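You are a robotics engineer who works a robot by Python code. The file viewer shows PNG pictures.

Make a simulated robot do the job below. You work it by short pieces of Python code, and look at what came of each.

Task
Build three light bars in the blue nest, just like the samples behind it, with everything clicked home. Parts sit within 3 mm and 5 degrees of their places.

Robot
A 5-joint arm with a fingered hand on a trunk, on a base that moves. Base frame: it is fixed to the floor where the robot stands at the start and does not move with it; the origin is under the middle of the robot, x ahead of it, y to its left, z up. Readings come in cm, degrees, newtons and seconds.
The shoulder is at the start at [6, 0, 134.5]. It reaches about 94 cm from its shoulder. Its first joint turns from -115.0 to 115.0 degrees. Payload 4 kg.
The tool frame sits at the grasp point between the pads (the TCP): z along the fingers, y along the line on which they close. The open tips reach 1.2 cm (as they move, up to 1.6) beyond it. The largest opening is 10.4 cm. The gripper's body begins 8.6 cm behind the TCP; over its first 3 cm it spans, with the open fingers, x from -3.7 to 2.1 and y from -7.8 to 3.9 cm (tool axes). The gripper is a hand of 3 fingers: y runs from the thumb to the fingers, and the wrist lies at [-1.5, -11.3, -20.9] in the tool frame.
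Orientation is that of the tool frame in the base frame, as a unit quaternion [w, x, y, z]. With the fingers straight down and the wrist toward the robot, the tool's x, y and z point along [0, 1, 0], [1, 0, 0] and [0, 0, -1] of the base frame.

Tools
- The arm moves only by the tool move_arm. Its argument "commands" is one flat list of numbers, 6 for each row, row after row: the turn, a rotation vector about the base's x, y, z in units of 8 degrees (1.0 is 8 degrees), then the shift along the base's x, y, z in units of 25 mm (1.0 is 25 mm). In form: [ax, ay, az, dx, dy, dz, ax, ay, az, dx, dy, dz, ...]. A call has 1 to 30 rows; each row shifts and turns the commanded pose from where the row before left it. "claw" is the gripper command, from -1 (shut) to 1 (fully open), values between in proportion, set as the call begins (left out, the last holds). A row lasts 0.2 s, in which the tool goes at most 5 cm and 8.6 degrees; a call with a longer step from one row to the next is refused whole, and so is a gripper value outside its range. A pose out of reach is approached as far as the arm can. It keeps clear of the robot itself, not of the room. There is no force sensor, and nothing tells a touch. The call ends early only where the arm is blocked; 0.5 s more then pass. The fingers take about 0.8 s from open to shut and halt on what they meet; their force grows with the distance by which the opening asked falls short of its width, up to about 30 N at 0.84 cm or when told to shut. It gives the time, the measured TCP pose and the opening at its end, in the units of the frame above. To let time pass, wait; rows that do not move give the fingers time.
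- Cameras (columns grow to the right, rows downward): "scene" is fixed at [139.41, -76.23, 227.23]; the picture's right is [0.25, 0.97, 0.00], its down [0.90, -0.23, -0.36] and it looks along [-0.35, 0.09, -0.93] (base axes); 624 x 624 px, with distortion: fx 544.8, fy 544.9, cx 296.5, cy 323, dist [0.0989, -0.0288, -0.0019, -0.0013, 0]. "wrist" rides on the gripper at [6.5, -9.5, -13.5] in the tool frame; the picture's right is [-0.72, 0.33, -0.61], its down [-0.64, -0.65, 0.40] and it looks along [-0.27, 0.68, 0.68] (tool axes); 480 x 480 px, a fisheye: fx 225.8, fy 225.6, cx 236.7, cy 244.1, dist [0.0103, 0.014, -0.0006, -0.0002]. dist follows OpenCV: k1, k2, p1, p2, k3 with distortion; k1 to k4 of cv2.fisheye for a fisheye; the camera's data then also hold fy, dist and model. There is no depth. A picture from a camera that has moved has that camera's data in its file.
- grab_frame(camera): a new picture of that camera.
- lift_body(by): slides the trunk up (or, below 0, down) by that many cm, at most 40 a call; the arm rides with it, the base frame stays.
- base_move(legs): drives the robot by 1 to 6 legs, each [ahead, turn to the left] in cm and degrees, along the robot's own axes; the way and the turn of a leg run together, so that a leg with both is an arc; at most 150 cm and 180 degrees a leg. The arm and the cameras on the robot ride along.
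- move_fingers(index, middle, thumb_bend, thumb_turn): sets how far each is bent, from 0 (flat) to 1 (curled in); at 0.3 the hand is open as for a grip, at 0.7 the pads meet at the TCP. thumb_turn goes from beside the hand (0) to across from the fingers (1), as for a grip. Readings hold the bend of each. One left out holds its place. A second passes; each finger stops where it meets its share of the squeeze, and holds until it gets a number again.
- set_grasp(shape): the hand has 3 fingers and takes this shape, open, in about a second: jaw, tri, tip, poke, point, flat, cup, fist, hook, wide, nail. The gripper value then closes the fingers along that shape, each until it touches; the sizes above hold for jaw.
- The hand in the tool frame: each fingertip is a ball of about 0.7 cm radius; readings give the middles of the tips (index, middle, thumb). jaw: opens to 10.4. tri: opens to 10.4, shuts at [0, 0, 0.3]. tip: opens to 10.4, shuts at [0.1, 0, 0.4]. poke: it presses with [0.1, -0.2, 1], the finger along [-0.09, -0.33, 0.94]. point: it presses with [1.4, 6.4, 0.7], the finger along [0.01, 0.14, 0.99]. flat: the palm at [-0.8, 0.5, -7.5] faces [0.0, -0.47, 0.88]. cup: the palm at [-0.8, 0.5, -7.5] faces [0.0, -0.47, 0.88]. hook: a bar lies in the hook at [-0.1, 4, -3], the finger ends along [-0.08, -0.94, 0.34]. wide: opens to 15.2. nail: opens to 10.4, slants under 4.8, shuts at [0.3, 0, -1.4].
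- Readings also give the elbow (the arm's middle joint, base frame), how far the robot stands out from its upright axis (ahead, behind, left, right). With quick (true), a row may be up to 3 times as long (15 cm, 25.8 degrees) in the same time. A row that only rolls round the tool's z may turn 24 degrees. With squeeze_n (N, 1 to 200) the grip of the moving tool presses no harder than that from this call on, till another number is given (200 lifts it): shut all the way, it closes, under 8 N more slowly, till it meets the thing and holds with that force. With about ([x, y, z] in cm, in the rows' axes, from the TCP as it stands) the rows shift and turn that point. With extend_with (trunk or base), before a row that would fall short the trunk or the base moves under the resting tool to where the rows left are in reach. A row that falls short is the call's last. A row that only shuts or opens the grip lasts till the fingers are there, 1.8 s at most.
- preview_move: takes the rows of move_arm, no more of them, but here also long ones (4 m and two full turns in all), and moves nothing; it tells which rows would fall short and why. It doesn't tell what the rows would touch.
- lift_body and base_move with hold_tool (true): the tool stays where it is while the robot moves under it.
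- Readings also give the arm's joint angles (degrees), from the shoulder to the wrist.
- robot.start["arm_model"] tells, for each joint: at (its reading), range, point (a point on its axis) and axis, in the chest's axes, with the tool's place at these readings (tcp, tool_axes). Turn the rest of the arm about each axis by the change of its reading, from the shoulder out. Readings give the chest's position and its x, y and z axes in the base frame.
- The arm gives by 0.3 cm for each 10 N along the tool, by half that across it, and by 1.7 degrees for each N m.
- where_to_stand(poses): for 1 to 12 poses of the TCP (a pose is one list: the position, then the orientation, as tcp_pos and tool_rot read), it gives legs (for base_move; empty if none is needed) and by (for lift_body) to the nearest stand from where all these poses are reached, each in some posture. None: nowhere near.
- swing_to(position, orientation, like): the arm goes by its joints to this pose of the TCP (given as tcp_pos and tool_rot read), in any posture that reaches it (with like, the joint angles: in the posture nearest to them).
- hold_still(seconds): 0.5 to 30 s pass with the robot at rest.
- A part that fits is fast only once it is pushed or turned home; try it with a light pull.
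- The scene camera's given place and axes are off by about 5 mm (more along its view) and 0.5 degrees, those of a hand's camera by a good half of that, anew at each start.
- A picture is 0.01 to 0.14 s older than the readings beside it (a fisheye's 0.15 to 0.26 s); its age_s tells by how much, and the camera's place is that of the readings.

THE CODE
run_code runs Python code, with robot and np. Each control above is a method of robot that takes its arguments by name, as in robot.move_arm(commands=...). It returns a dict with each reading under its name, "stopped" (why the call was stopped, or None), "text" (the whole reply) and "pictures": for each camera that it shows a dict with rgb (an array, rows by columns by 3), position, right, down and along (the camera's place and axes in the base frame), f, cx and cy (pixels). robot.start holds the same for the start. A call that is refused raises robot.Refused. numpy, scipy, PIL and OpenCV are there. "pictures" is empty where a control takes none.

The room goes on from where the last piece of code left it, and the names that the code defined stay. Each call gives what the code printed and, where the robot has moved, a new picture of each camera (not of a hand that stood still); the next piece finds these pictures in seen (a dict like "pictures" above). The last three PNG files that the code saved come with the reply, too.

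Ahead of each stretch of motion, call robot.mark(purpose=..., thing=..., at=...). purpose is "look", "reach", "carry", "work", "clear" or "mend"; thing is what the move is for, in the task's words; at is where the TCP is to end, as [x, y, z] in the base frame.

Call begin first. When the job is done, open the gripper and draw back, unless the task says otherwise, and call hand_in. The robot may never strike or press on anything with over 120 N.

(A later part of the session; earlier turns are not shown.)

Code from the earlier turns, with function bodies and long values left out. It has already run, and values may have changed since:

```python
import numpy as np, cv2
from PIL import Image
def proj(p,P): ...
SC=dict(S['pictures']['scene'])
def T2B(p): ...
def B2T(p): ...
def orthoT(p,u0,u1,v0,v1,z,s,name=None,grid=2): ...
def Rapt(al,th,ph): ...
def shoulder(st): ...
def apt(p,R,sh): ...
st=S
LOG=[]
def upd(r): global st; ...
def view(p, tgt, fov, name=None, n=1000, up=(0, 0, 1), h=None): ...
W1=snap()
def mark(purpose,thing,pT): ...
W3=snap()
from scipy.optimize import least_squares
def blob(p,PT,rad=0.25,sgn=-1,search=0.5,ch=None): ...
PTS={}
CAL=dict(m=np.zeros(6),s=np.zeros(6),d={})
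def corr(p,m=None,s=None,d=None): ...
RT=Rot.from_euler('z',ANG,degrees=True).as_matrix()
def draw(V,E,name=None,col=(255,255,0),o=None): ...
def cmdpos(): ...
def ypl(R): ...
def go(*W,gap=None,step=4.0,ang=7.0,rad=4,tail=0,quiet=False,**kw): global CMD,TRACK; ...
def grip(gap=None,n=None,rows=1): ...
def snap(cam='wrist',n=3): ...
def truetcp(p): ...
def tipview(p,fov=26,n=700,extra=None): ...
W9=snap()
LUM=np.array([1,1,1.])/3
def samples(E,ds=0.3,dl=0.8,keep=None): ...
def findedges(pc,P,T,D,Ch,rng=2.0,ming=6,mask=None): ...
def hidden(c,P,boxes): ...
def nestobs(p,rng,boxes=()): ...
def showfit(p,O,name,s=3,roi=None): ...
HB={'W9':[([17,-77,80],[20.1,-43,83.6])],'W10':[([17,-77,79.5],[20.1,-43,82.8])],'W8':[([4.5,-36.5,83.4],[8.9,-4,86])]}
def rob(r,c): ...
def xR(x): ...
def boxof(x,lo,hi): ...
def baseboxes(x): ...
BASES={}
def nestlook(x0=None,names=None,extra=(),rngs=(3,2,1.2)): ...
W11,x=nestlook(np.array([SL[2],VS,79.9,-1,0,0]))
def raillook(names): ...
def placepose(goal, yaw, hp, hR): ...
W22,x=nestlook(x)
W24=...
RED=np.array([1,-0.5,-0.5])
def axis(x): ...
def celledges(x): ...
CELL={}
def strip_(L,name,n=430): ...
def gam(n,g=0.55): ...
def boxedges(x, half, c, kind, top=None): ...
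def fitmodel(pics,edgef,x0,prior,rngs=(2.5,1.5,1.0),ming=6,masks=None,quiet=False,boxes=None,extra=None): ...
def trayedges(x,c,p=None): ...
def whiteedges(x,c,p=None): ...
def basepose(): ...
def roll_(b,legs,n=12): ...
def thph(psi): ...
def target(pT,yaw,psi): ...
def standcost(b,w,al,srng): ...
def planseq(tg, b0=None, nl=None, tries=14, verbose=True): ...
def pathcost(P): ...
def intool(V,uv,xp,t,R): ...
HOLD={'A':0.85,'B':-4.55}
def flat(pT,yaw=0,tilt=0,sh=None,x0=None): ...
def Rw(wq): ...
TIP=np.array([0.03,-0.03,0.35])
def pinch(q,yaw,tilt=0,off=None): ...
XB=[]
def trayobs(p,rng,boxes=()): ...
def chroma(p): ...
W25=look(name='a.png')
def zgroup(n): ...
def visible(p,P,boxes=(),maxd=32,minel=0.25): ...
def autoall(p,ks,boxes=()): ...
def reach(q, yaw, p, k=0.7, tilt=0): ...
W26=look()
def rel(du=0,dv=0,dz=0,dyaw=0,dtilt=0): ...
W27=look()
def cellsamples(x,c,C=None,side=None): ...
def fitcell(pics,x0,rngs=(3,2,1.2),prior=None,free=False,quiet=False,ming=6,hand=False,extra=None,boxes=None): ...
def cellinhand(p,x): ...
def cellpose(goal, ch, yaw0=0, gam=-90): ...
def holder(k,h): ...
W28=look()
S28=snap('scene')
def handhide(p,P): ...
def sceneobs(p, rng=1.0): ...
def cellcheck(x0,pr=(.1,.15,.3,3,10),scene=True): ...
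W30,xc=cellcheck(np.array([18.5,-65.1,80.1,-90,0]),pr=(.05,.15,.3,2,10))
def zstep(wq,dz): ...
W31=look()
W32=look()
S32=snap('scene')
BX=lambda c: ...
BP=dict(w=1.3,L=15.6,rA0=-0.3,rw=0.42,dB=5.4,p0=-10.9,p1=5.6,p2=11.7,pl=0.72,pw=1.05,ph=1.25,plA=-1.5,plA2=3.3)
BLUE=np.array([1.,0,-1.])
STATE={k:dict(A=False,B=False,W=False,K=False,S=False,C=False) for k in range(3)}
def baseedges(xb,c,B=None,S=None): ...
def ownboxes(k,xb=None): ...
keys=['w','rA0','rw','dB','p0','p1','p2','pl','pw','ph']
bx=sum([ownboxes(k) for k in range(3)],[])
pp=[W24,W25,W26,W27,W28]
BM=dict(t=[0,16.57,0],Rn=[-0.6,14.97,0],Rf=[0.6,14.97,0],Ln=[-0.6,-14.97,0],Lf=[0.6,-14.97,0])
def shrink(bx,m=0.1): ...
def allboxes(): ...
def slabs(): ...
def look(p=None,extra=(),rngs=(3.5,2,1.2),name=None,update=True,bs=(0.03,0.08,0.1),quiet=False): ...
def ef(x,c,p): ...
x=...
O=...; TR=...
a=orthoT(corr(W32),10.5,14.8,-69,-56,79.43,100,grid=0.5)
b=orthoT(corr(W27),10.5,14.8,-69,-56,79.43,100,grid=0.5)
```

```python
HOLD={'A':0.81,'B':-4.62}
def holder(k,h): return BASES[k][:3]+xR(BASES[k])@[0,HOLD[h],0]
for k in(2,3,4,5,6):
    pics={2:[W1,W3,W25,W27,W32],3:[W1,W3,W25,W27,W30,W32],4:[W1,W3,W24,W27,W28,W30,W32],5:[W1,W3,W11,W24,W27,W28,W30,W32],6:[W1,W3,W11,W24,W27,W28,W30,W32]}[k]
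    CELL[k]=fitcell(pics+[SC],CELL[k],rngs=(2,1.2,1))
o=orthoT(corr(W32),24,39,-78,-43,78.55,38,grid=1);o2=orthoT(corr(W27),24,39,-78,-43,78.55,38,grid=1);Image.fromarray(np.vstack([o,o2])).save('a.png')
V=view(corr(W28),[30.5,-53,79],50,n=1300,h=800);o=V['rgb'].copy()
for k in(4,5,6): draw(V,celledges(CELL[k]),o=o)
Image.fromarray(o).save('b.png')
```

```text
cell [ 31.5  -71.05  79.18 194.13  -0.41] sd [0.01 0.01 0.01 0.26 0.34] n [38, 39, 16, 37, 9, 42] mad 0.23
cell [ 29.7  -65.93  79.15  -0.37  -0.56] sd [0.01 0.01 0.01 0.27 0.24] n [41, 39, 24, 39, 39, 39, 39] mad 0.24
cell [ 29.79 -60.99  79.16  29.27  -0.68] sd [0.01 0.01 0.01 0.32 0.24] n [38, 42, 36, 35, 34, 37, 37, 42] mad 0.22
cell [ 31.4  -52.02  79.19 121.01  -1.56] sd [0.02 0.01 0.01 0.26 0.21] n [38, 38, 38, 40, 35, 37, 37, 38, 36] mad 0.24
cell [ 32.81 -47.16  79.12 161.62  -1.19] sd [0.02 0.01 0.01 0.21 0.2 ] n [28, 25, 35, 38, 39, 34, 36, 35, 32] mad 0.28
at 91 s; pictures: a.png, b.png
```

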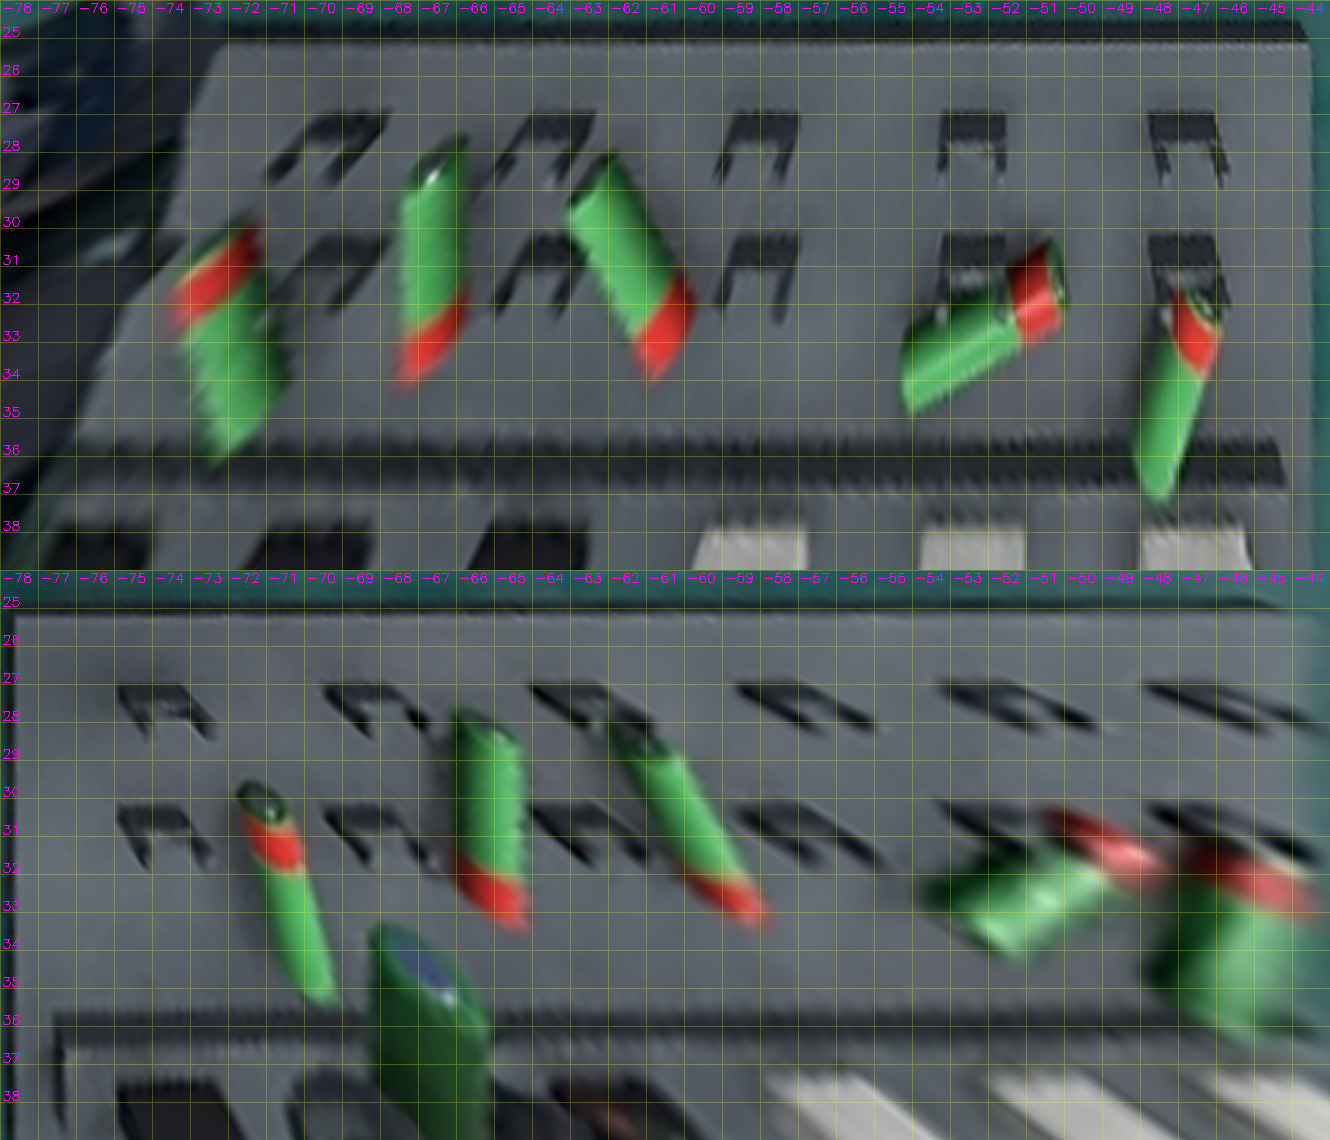

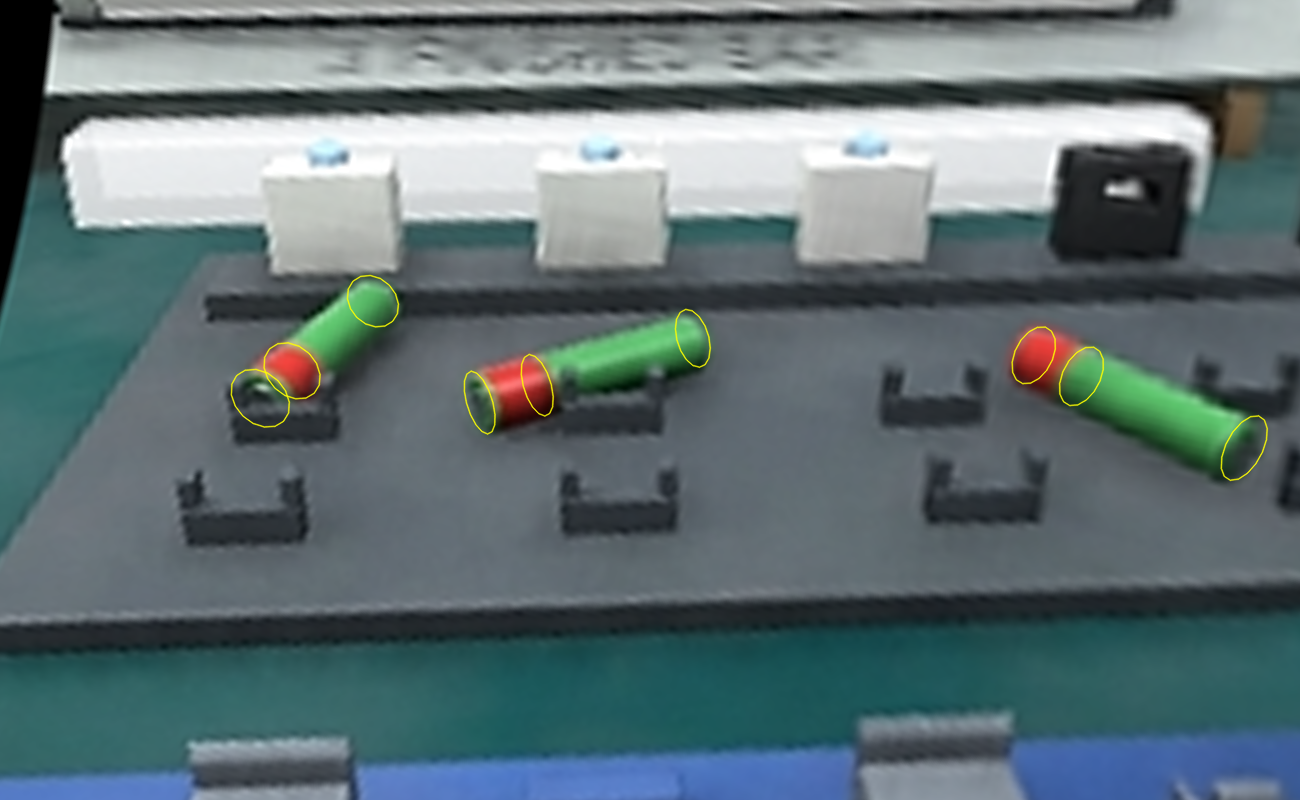

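```python
def fingers(gap,tips=None,b=(48,33),c=(35,22)):
    y=gap/2+0.72;I=np.array([0.05,y,0.42]) if tips is None else np.array(tips[0]);T=np.array([0,-y,0.22]) if tips is None else np.array(tips[2])
    k=(2.4-gap)*3;d=lambda a,s:np.array([0,s*np.sin(np.radians(a)),-np.cos(np.radians(a))])
    D=I+1.9*d(b[0]+k,1);P=D+2.7*d(b[1]+k,1);M=P+4.2*d(-10+k/2,1);IP=T+2.0*d(c[0]+k,-1);MC=IP+3.0*d(c[1]+k,-1);CM=MC+3.8*d(-12,-1)
    return [(I,0.72),(D,0.8),(P,0.92),(M,1.0)],[(T,0.8),(IP,0.95),(MC,1.2),(CM,1.7)],[(np.array([-.9,-.35,-4.9]),.72),(np.array([-1,.6,-2.9]),.85),(np.array([-1,3.3,-2.8]),.95),(np.array([-1.1,3.5,-7]),1.0)]
def handview(p,t,R,fov,n,up=(0,0,1),**k):
    V=view(corr(p),t+R@[0,0,-2],fov,n=n,up=up);o=V['rgb'].copy();o=((o/255.)**0.65*255).astype(np.uint8)
    for ch in fingers(p['st']['finger_gap'],p['st']['fingertips'],**k):
        for f,r in ch[:3]:
            q=T2B(t+R@f);c=proj(V,q);cv2.circle(o,tuple(int(x) for x in c),int(r/np.linalg.norm(q-V['position'])*V['f']),(255,255,0),1)
    return o
Image.fromarray(np.vstack([np.hstack([handview(W25,*truetcp(W25),44,650),handview(W28,*truetcp(W28),44,650)]),np.hstack([handview(S28,*truetcp(W28),6,650,up=(-1,0,0)),handview(S32,*truetcp(W32),6,650,up=(-1,0,0))])])).save('a.png')
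```

```text
at 91 s; pictures: a.png
```

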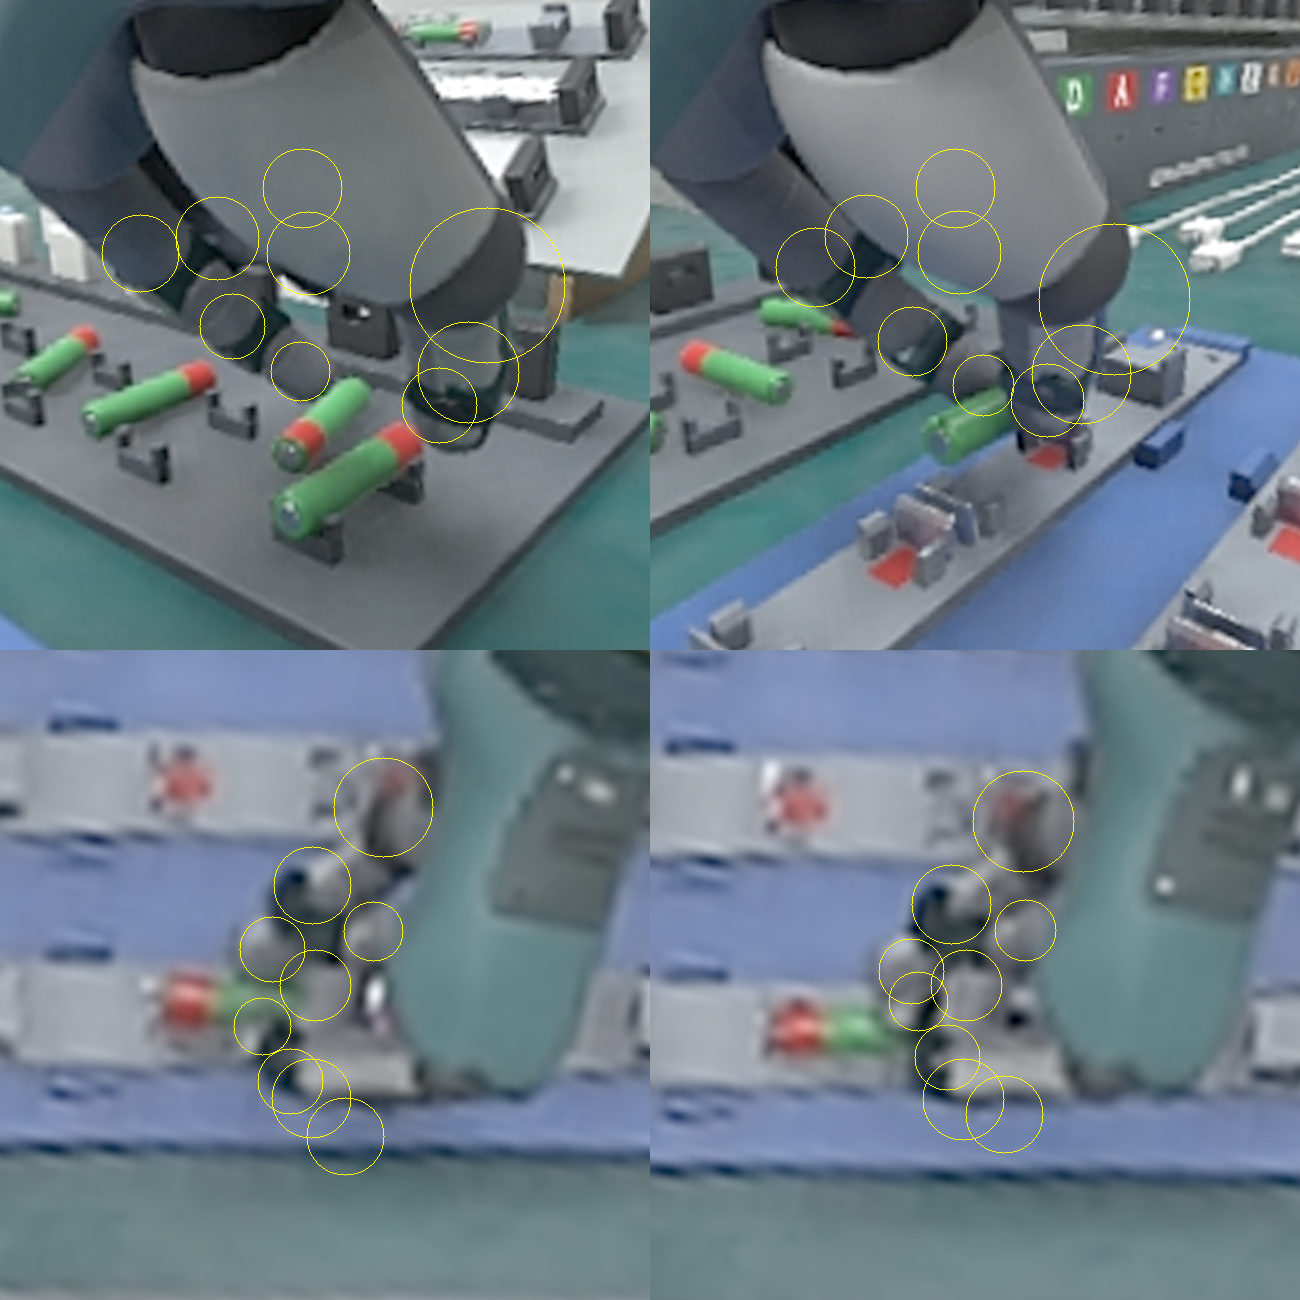

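```python
def fingers(gap,tips=None,**k):
    y=gap/2+0.72;I=np.array([0.05,y,0.42]) if tips is None else np.array(tips[0]);T=np.array([0,-y,0.25]) if tips is None else np.array(tips[2])
    k=(2.4-gap)*3;d=lambda a,s:np.array([0,s*np.sin(np.radians(a)),-np.cos(np.radians(a))])
    D=I+1.25*d(43+k,1);P=D+2.3*d(28+k,1);M=P+4.2*d(-5+k/2,1);IP=T+1.8*d(33+k,-1);MC=IP+2.9*d(15+k,-1);CM=MC+3.8*d(-8,-1)
    return [(I,0.72),(D,0.82),(P,0.92),(M,1.0)],[(T,0.82),(IP,0.97),(MC,1.2),(CM,1.7)],[(np.array([-.9,-.35,-4.9]),.72),(np.array([-1,.6,-2.9]),.85),(np.array([-1,3.0,-2.8]),.95),(np.array([-1.1,3.3,-7]),1.0)]
def balls(gap):
    B=[]
    for ch in fingers(gap):
        for (a,r),(b,s) in zip(ch[:-1],ch[1:]): B+=[np.r_[a+(b-a)*t,r+(s-r)*t] for t in np.linspace(0,1,5)]
    return np.array(B)
CRAD=[]
for i in range(6):
    for u in(27.12,30.38):
        v=-74.25+5.46*i;CRAD+=[([u-.18,v-.87,78],[u+.18,v+.87,79.13])]+[([u-.18,v+s*.73-.14,78],[u+.18,v+s*.73+.14,79.68]) for s in(-1,1)]
RACK=[([35.7,-76.7,78],[38.4,-44.3,79.08])]
LEFT={2,3,4,5,6}
def clear(q,R,gap,boxes,cells=(),off=None):
    B=balls(gap);P=(B[:,:3]-(TIP if off is None else off))@R.T+q;m=9
    for lo,hi in boxes: m=min(m,(np.linalg.norm(np.maximum(np.maximum(np.array(lo)-P,P-hi),0),axis=1)-B[:,3]).min())
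    for x in cells:
        a=axis(x);s=np.clip((P-x[:3])@a,-1.7,1.7);m=min(m,(np.linalg.norm(P-x[:3]-s[:,None]*a,axis=1)-B[:,3]-0.55).min())
    return m
for k,yw,psi in((4,-61,-28),(4,-68,-34),(2,-76,-38),(3,89.6,40),(6,71.6,32),(5,31,0),(5,31,20),(5,31,-15),(5,40,0),(5,50,10)):
    R=Rapt(yw-psi,*thph(psi));x=CELL[k];ss=np.arange(-1.8,1.9,0.3)
    print(k,yw,psi,[ '%.1f:%.2f'%(s,min(clear(np.r_[(x[:3]+s*axis(x))[:2],79.3],R,g,CRAD+RACK,[CELL[j] for j in LEFT if j!=k]) for g in(1.9,1.0))) for s in ss])
```

```text
4 -61 -28 ['-1.8:0.25', '-1.5:-0.01', '-1.2:-0.23', '-0.9:-0.37', '-0.6:-0.66', '-0.3:-0.77', '0.0:-0.77', '0.3:-0.54', '0.6:-0.26', '0.9:-0.20', '1.2:-0.49', '1.5:-0.71', '1.8:-0.82']
4 -68 -34 ['-1.8:0.35', '-1.5:0.25', '-1.2:0.06', '-0.9:-0.20', '-0.6:-0.46', '-0.3:-0.72', '0.0:-0.77', '0.3:-0.77', '0.6:-0.53', '0.9:-0.38', '1.2:-0.65', '1.5:-0.80', '1.8:-0.84']
2 -76 -38 ['-1.8:0.45', '-1.5:0.24', '-1.2:0.08', '-0.9:-0.04', '-0.6:-0.24', '-0.3:-0.48', '0.0:-0.65', '0.3:-0.84', '0.6:-0.82', '0.9:-0.75', '1.2:-0.68', '1.5:-0.77', '1.8:-0.69']
3 89.6 40 ['-1.8:-0.59', '-1.5:-0.42', '-1.2:-0.21', '-0.9:0.01', '-0.6:0.21', '-0.3:0.04', '0.0:-0.26', '0.3:-0.55', '0.6:-0.74', '0.9:-0.77', '1.2:-0.76', '1.5:-0.58', '1.8:-0.39']
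6 71.6 32 ['-1.8:-0.08', '-1.5:0.20', '-1.2:0.49', '-0.9:0.77', '-0.6:0.74', '-0.3:0.62', '0.0:0.55', '0.3:0.48', '0.6:0.21', '0.9:-0.04', '1.2:-0.30', '1.5:-0.59', '1.8:-0.75']
5 31 0 ['-1.8:0.33', '-1.5:0.03', '-1.2:-0.26', '-0.9:-0.55', '-0.6:-0.77', '-0.3:-0.78', '0.0:-0.64', '0.3:-0.55', '0.6:-0.53', '0.9:-0.54', '1.2:-0.40', '1.5:-0.22', '1.8:0.02']
5 31 20 ['-1.8:0.20', '-1.5:-0.09', '-1.2:-0.39', '-0.9:-0.66', '-0.6:-0.79', '-0.3:-0.77', '0.0:-0.58', '0.3:-0.55', '0.6:-0.52', '0.9:-0.53', '1.2:-0.38', '1.5:-0.20', '1.8:0.05']
5 31 -15 ['-1.8:0.40', '-1.5:0.10', '-1.2:-0.19', '-0.9:-0.47', '-0.6:-0.73', '-0.3:-0.79', '0.0:-0.72', '0.3:-0.56', '0.6:-0.54', '0.9:-0.55', '1.2:-0.41', '1.5:-0.23', '1.8:0.01']
5 40 0 ['-1.8:0.56', '-1.5:0.26', '-1.2:-0.04', '-0.9:-0.34', '-0.6:-0.62', '-0.3:-0.78', '0.0:-0.78', '0.3:-0.57', '0.6:-0.55', '0.9:-0.55', '1.2:-0.51', '1.5:-0.36', '1.8:-0.14']
5 50 10 ['-1.8:0.74', '-1.5:0.44', '-1.2:0.14', '-0.9:-0.15', '-0.6:-0.45', '-0.3:-0.73', '0.0:-0.81', '0.3:-0.82', '0.6:-0.55', '0.9:-0.55', '1.2:-0.63', '1.5:-0.50', '1.8:-0.32']
at 91 s; pictures: none, as the robot has not moved
```

```python
def gp(k,s,z): x=CELL[k];return np.r_[(x[:3]+s*axis(x))[:2],z]
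mark('reach','second cell',gp(4,-1.4,79.6))
w1=pinch(gp(4,-1.4,81.0),-65);print(np.array(w1),ypl(RT@Rw(w1)),apt(T2B(w1[:3]),RT@Rw(w1),shoulder(st)))
go([26.5,-61,85,w1[3],w1[4]*0.9],w1,gap=1.9,ang=8,rad=3,tail=1)
W33=look();fitcell([W33],CELL[4],prior=[.3,.3,.02,3,1],hand=True)
Image.fromarray(tipview(W33,36,900,celledges(CELL[4]))).save('a.png');print(st['fingertips'])
```

```text
[ 28.43 -61.77  81.3   43.59 -37.66] [-65.    -0.    24.92] [-40.96  43.59 -37.66  -0.  ]
t 93.7 tcp [ 28.53 -61.58  81.38] yaw,tilt,lean [-64.97  -0.24  24.78] gap 1.6 rows 14 err [0.1  0.19 0.08] rot [0.16 0.22 0.03]
W39 d [ 0.11  0.11  0.15  0.2  -0.17 -0.01] sd [0.01 0.03 0.01] holes 0 mad 0.06 bases [[6.79, -60.48, -0.19], [12.58, -60.52, -0.07], [18.4, -60.55, 0.06]]
   true tcp [ 28.63 -61.47  81.53] true-aim [0.19 0.28 0.22] ypl [-64.97  -0.35  25.03]
cell [ 29.9  -60.96  79.15  28.36  -0.38] sd [0.01 0.01 0.02 0.7  0.93] n [29] mad 0.18
[[-0.03, 1.53, 0.42], [-0.87, -0.4, -4.7], [-0.03, -1.84, 0.3]]
at 94 s; pictures: scene, wrist, a.png
```

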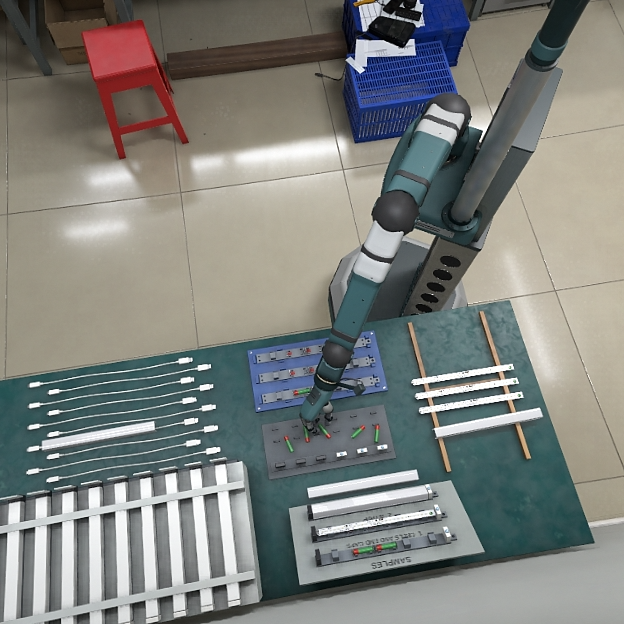

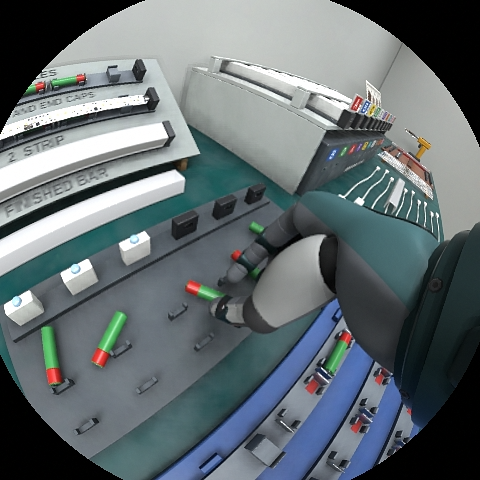

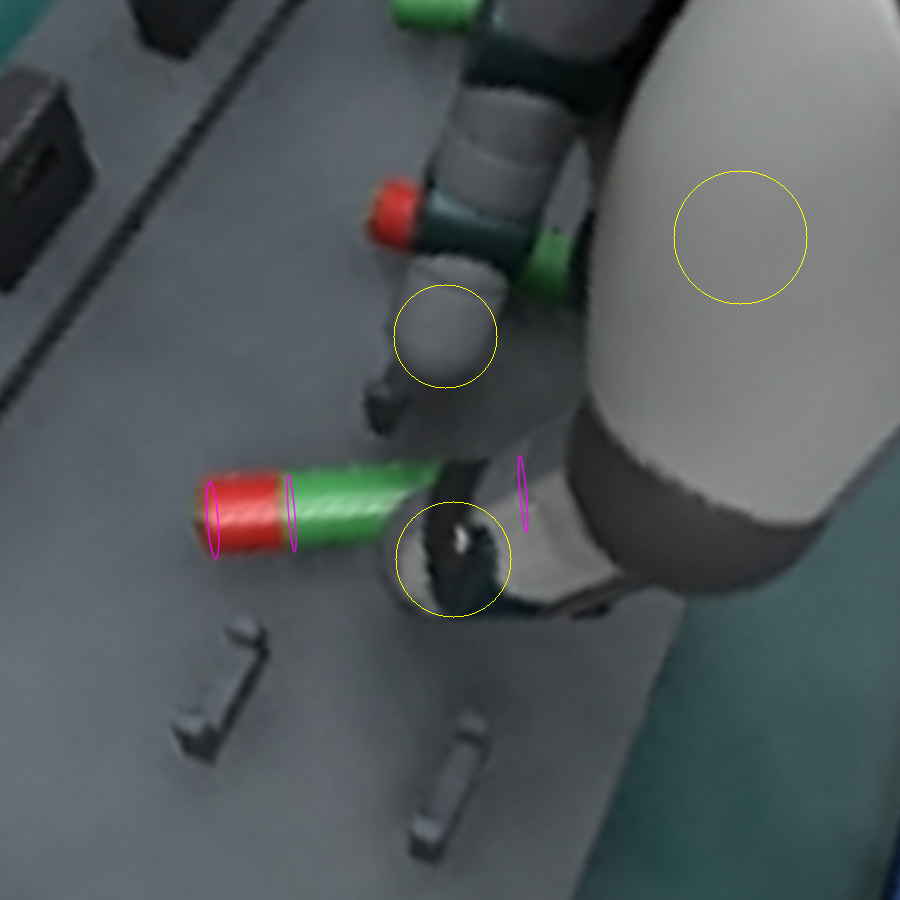

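```python
CELL[4]=np.array([29.87,-60.97,79.15,28.8,0]);TIP=np.array([0.0,-0.07,0.35])
wq=reach(gp(4,-1.35,79.3),-64,W33,k=0.8)
go(zstep(wq,1.1),wq,step=0.8,rad=0.3,tail=1)
W34=look();t,R=truetcp(W34);print([(t+R@f).round(2) for f in st['fingertips']])
xc=fitcell([W34],CELL[4],prior=[.3,.3,.02,3,1],hand=True);print('cell in tool',R.T@(xc[:3]-1.35*axis(xc)-t))
Image.fromarray(tipview(W34,30,800,celledges(xc))).save('a.png')
```

```text
t 95.2 tcp [ 28.74 -62.12  79.94] yaw,tilt,lean [-64.47   0.66  24.51] gap 1.97 rows 5 err [ 0.31 -0.15  0.5 ] rot [-0.36 -0.77 -0.25]
W40 d [ 0.21 -0.02  0.11  0.12 -0.17  0.  ] sd [0.01 0.04 0.01] holes 0 mad 0.06 bases [[6.78, -60.48, -0.2], [12.56, -60.51, -0.05], [18.4, -60.53, 0.06]]
   true tcp [ 28.95 -62.14  80.05] true-aim [ 0.51 -0.19  0.61] ypl [-64.47   0.62  24.72]
[array([ 29.73, -63.16,  79.84]), array([ 26.27, -62.93,  83.96]), array([ 28.25, -60.44,  79.75])]
cell [ 29.91 -60.95  79.15  29.1   -0.26] sd [0.01 0.01 0.02 0.58 0.83] n [32] mad 0.17
cell in tool [-0.34 -0.59  0.83]
at 95 s; pictures: scene, wrist, a.png
```

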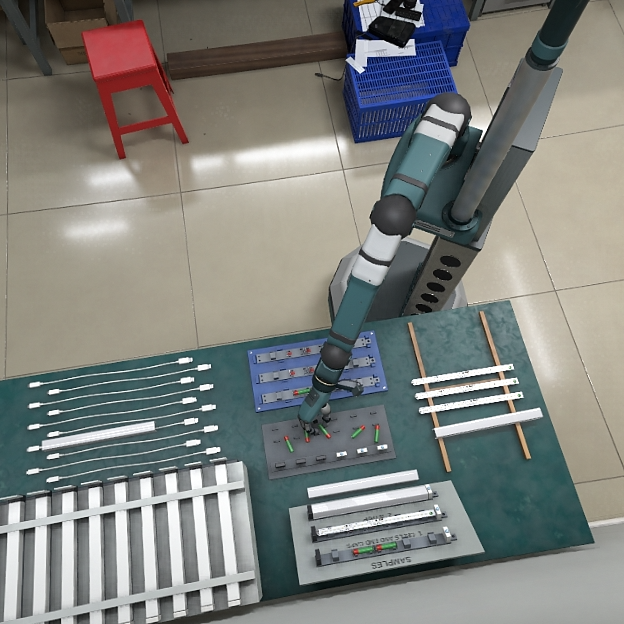

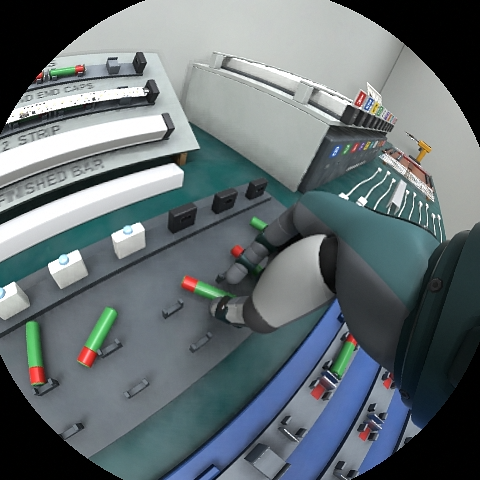

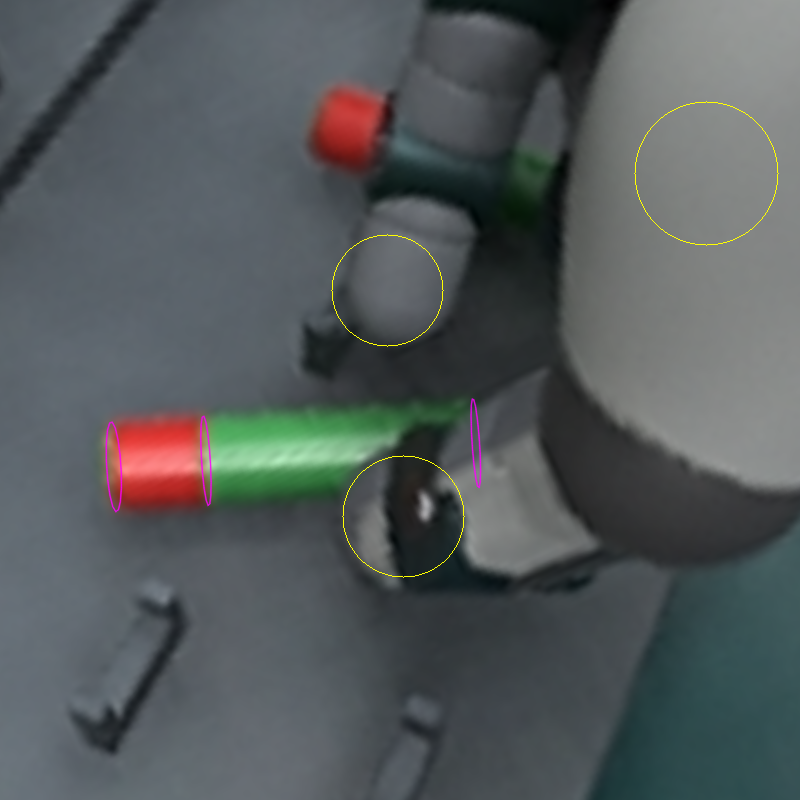

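```python
CELL[4]=np.array([29.91,-60.95,79.15,29.0,0])
mark('mend','second cell',gp(4,-1.4,79.6))
wq=pinch(gp(4,-1.42,80.2)+[-0.12,0.05,0],-64)
go(wq,step=0.6,tail=1)
W35=look();t,R=truetcp(W35);f=np.array(st['fingertips']);print([(t+R@a).round(2) for a in f],'mid',t+R@TIP,'want',gp(4,-1.42,79.3))
```

```text
t 96.5 tcp [ 28.52 -61.81  80.58] yaw,tilt,lean [-63.88   0.06  23.82] gap 1.95 rows 4 err [ 0.06 -0.1   0.06] rot [-0.08  0.01  0.12]
W41 d [ 0.1   0.07  0.05  0.1  -0.1  -0.02] sd [0.01 0.04 0.01] holes 0 mad 0.05 bases [[6.76, -60.48, -0.21], [12.56, -60.51, -0.04], [18.4, -60.53, 0.05]]
   true tcp [ 28.62 -61.74  80.63] true-aim [ 0.16 -0.02  0.11] ypl [-63.9    0.01  23.95]
[array([ 29.58, -63.48,  80.09]), array([ 26.03, -62.66,  84.54]), array([ 27.89, -60.04,  80.34])] mid [ 28.71 -61.61  80.31] want [ 28.67 -61.64  79.3 ]
at 96 s; pictures: scene, wrist
```

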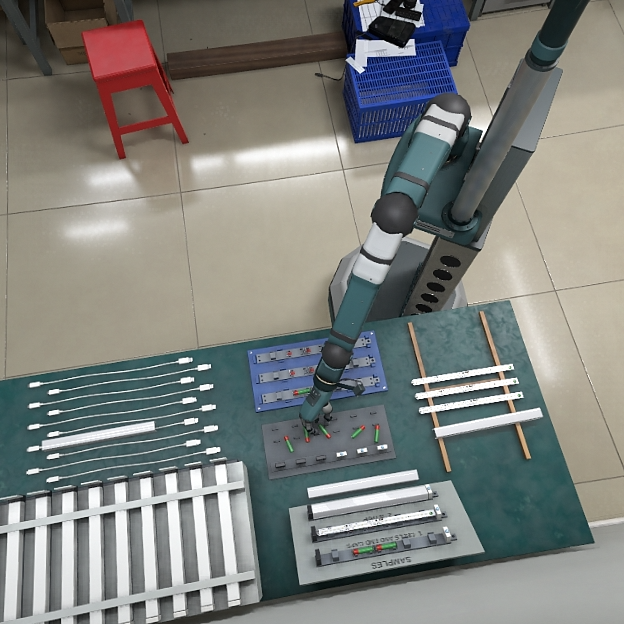

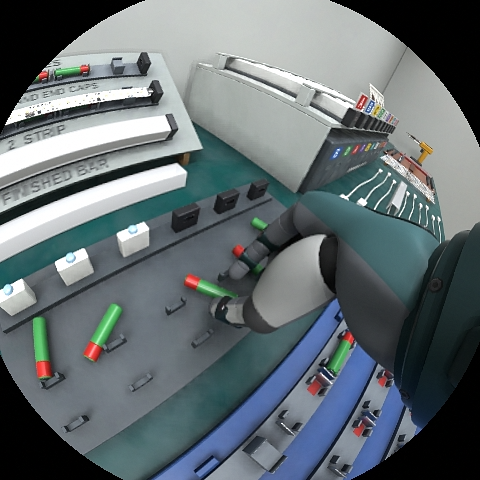

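```python
mark('reach','second cell',gp(4,-1.5,79.6))
d=gp(4,-1.55,79.3)-(t+R@TIP)
go(rel(d[0],d[1],-0.1),gap=1.5,step=0.4,tail=2)
go(rel(0,0,d[2]+0.1),step=0.5,tail=1)
W36=look();t,R=truetcp(W36);f=np.array(st['fingertips']);print(f,[(t+R@a).round(2) for a in f],'mid',t+R@TIP,'want',gp(4,-1.55,79.3))
xc=fitcell([W36],CELL[4],prior=[.3,.3,.02,3,1],hand=True)
Image.fromarray(tipview(W36,30,800,celledges(xc))).save('a.png')
```

```text
t 97.6 tcp [ 28.43 -61.98  80.39] yaw,tilt,lean [-64.01   0.15  23.8 ] gap 1.37 rows 3 err [ 0.13 -0.18 -0.03] rot [-0.08 -0.18 -0.01]
t 98.6 tcp [ 28.35 -61.92  79.85] yaw,tilt,lean [-64.02   0.17  23.91] gap 1.52 rows 4 err [ 0.06 -0.12  0.34] rot [-0.05 -0.28 -0.01]
W42 d [ 0.24  0.07  0.16  0.13 -0.1  -0.  ] sd [0.01 0.04 0.01] holes 0 mad 0.06 bases [[6.75, -60.48, -0.21], [12.55, -60.49, -0.03], [18.4, -60.52, 0.06]]
   true tcp [ 28.59 -61.85  80.01] true-aim [ 0.3  -0.05  0.5 ] ypl [-64.02   0.1   24.06]
[[ 0.05  1.5   0.45]
 [-0.91 -0.31 -4.68]
 [-0.03 -1.53  0.2 ]] [array([ 29.46, -63.1 ,  79.62]), array([ 25.99, -62.76,  83.91]), array([ 27.97, -60.45,  79.81])] mid [ 28.69 -61.72  79.69] want [ 28.55 -61.7   79.3 ]
cell [ 29.91 -60.93  79.15  29.11  -0.14] sd [0.01 0.01 0.02 0.64 0.89] n [33] mad 0.20
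at 99 s; pictures: scene, wrist, a.png
```

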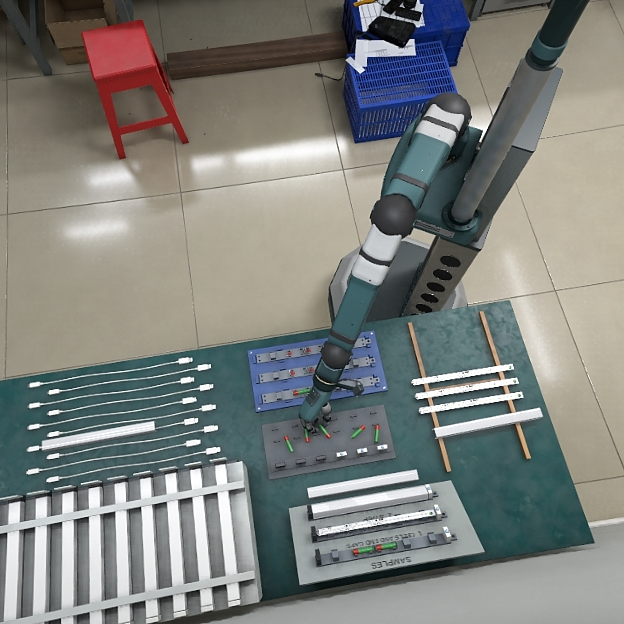

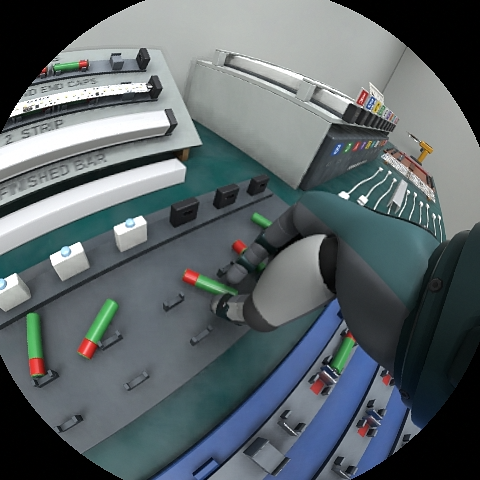

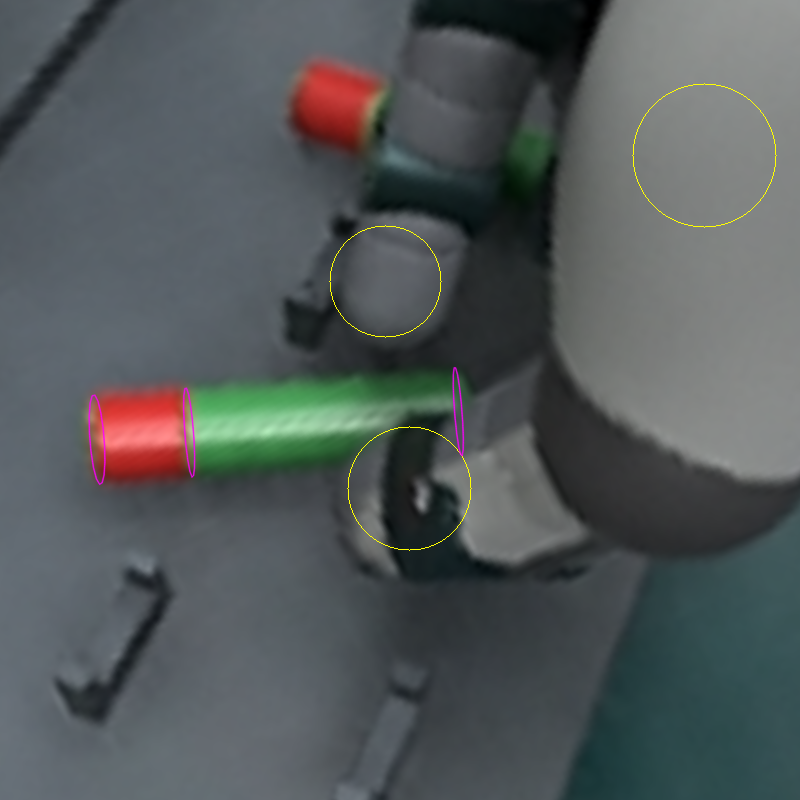

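```python
go(rel(0,0.03,0.17,0,-3.5),step=0.4,ang=2,tail=0)
grip(n=4)
W37=look();t,R=truetcp(W37)
xc=fitcell([W37],CELL[4],prior=[.3,.3,.05,3,2],hand=True);print('grip point in tool',R.T@(xc[:3]-1.45*axis(xc)-t))
a=tipview(W37,24,650,celledges(xc))
mark('carry','second cell',holder(2,'A')+[0,0,1.5])
go(rel(0,0,2.0),step=0.8,tail=1)
W38=look();t,R=truetcp(W38);print(st['finger_gap'],st['fingertips'])
x2=fitcell([W38],xc+[0,0,1.7,0,0],prior=[.15,.15,.3,3,10],hand=True);print('grip point in tool',R.T@(x2[:3]-1.45*axis(x2)-t))
Image.fromarray(np.hstack([a,tipview(W38,24,650,celledges(x2))])).save('a.png')
```

```text
t 99.6 tcp [ 28.34 -61.94  79.96] yaw,tilt,lean [-64.09  -3.39  22.07] gap 1.27 rows 3 err [ 0.04 -0.17  0.28] rot [ 0.03 -0.32 -0.11]
t 100.7 tcp [ 28.27 -61.89  79.81] [-64.11  -3.43  21.83] gap 0.54 bend [0.67, 0.95, 0.69, 1.0] tips [[0.12, 0.92, 0.47], [-0.87, -0.31, -5.17], [0.05, -0.88, 0.29]]
W43 d [ 0.16 -0.01  0.12  0.18 -0.16 -0.03] sd [0.01 0.04 0.01] holes 0 mad 0.05 bases [[6.74, -60.47, -0.22], [12.55, -60.48, -0.02], [18.4, -60.5, 0.06]]
   true tcp [ 28.44 -61.91  79.93] true-aim [ 0.15 -0.14  0.26] ypl [-64.12  -3.52  22.06]
cell [ 30.01 -61.06  79.14  29.24   0.16] sd [0.02 0.02 0.05 0.95 1.55] n [28] mad 0.18
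grip point in tool [0.02 0.06 0.87]
t 102.2 tcp [ 28.37 -61.82  81.83] yaw,tilt,lean [-64.16  -3.65  22.01] gap 0.0 rows 5 err [ 0.07 -0.04  0.16] rot [ 0.24 -0.14 -0.17]
W44 d [ 0.19 -0.08  0.25  0.12 -0.18  0.1 ] sd [0.01 0.02 0.01] holes 0 mad 0.08 bases [[6.76, -60.47, -0.2], [12.57, -60.53, -0.01], [18.4, -60.56, 0.07]]
   true tcp [ 28.55 -61.9   82.08] true-aim [ 0.26 -0.13  0.41] ypl [-64.04  -3.69  22.22]
0.0 [[0.12, 0.64, 0.36], [-0.86, -0.38, -4.89], [0.04, -0.42, 0.34]]
cell [ 30.01 -61.06  80.84  29.24   0.16] sd [ 0.15  0.15  0.3   3.   10.  ] n [0] mad 0.00
grip point in tool [-0.26  0.05  1.24]
at 102 s; pictures: scene, wrist, a.png
```

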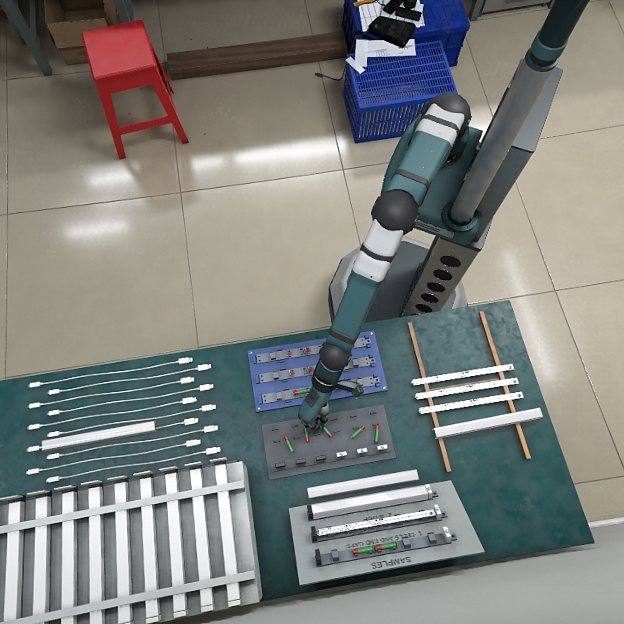

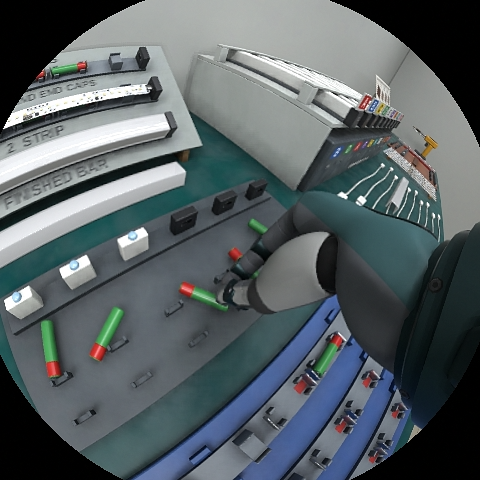

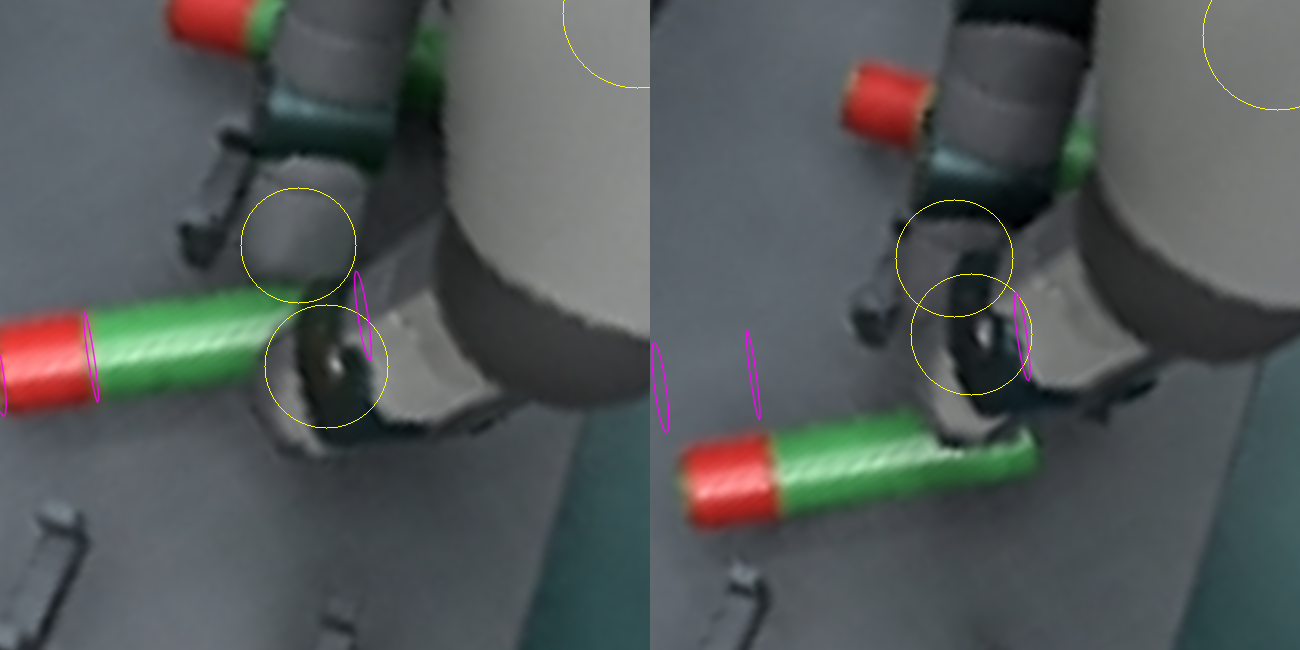

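```python
mark('mend','second cell',gp(4,-1.4,79.6))
upd(robot.set_grasp(shape='nail'));print(st['finger_gap'],st['fingertips'])
go(rel(0,0,0,0,3.5),gap=2.1,tail=3,squeeze_n=5)
print(st['finger_gap'],st['bend'],st['fingertips'])
W39=look();S39=snap('scene');t,R=truetcp(W39)
CELL[4]=fitcell([W38],CELL[4],prior=[.3,.3,.02,5,1],hand=True)
V=view(corr(S39),t+R@[0,0,-2],6,n=800,up=(-1,0,0))
Image.fromarray(np.hstack([tipview(W39,36,800),V['rgb']])).save('a.png');gam('a.png',0.7)
```

```text
9.4 [[0.02, 5.71, 0.3], [-0.92, -0.43, -4.79], [0.0, -5.72, 0.19]]
t 104.6 tcp [ 28.39 -61.81  81.78] yaw,tilt,lean [-63.74  -0.07  23.62] gap 3.46 rows 4 err [ 0.09 -0.05  0.11] rot [0.02 0.11 0.26]
3.46 [0.71, 0.93, 0.44, 1.0] [[0.22, 2.09, -1.38], [-0.9, -0.38, -4.67], [0.22, -2.09, -1.51]]
W45 d [ 0.17  0.01  0.13  0.02 -0.09 -0.03] sd [0.02 0.03 0.02] holes 0 mad 0.06 bases [[6.76, -60.48, -0.2], [12.58, -60.53, 0.0], [18.42, -60.56, 0.04]]
   true tcp [ 28.56 -61.81  81.91] true-aim [ 0.27 -0.04  0.24] ypl [-63.77  -0.05  23.71]
cell [ 29.74 -60.57  79.15  30.58   0.18] sd [0.01 0.01 0.02 0.58 0.95] n [32] mad 0.18
at 105 s; pictures: scene, wrist, a.png
```

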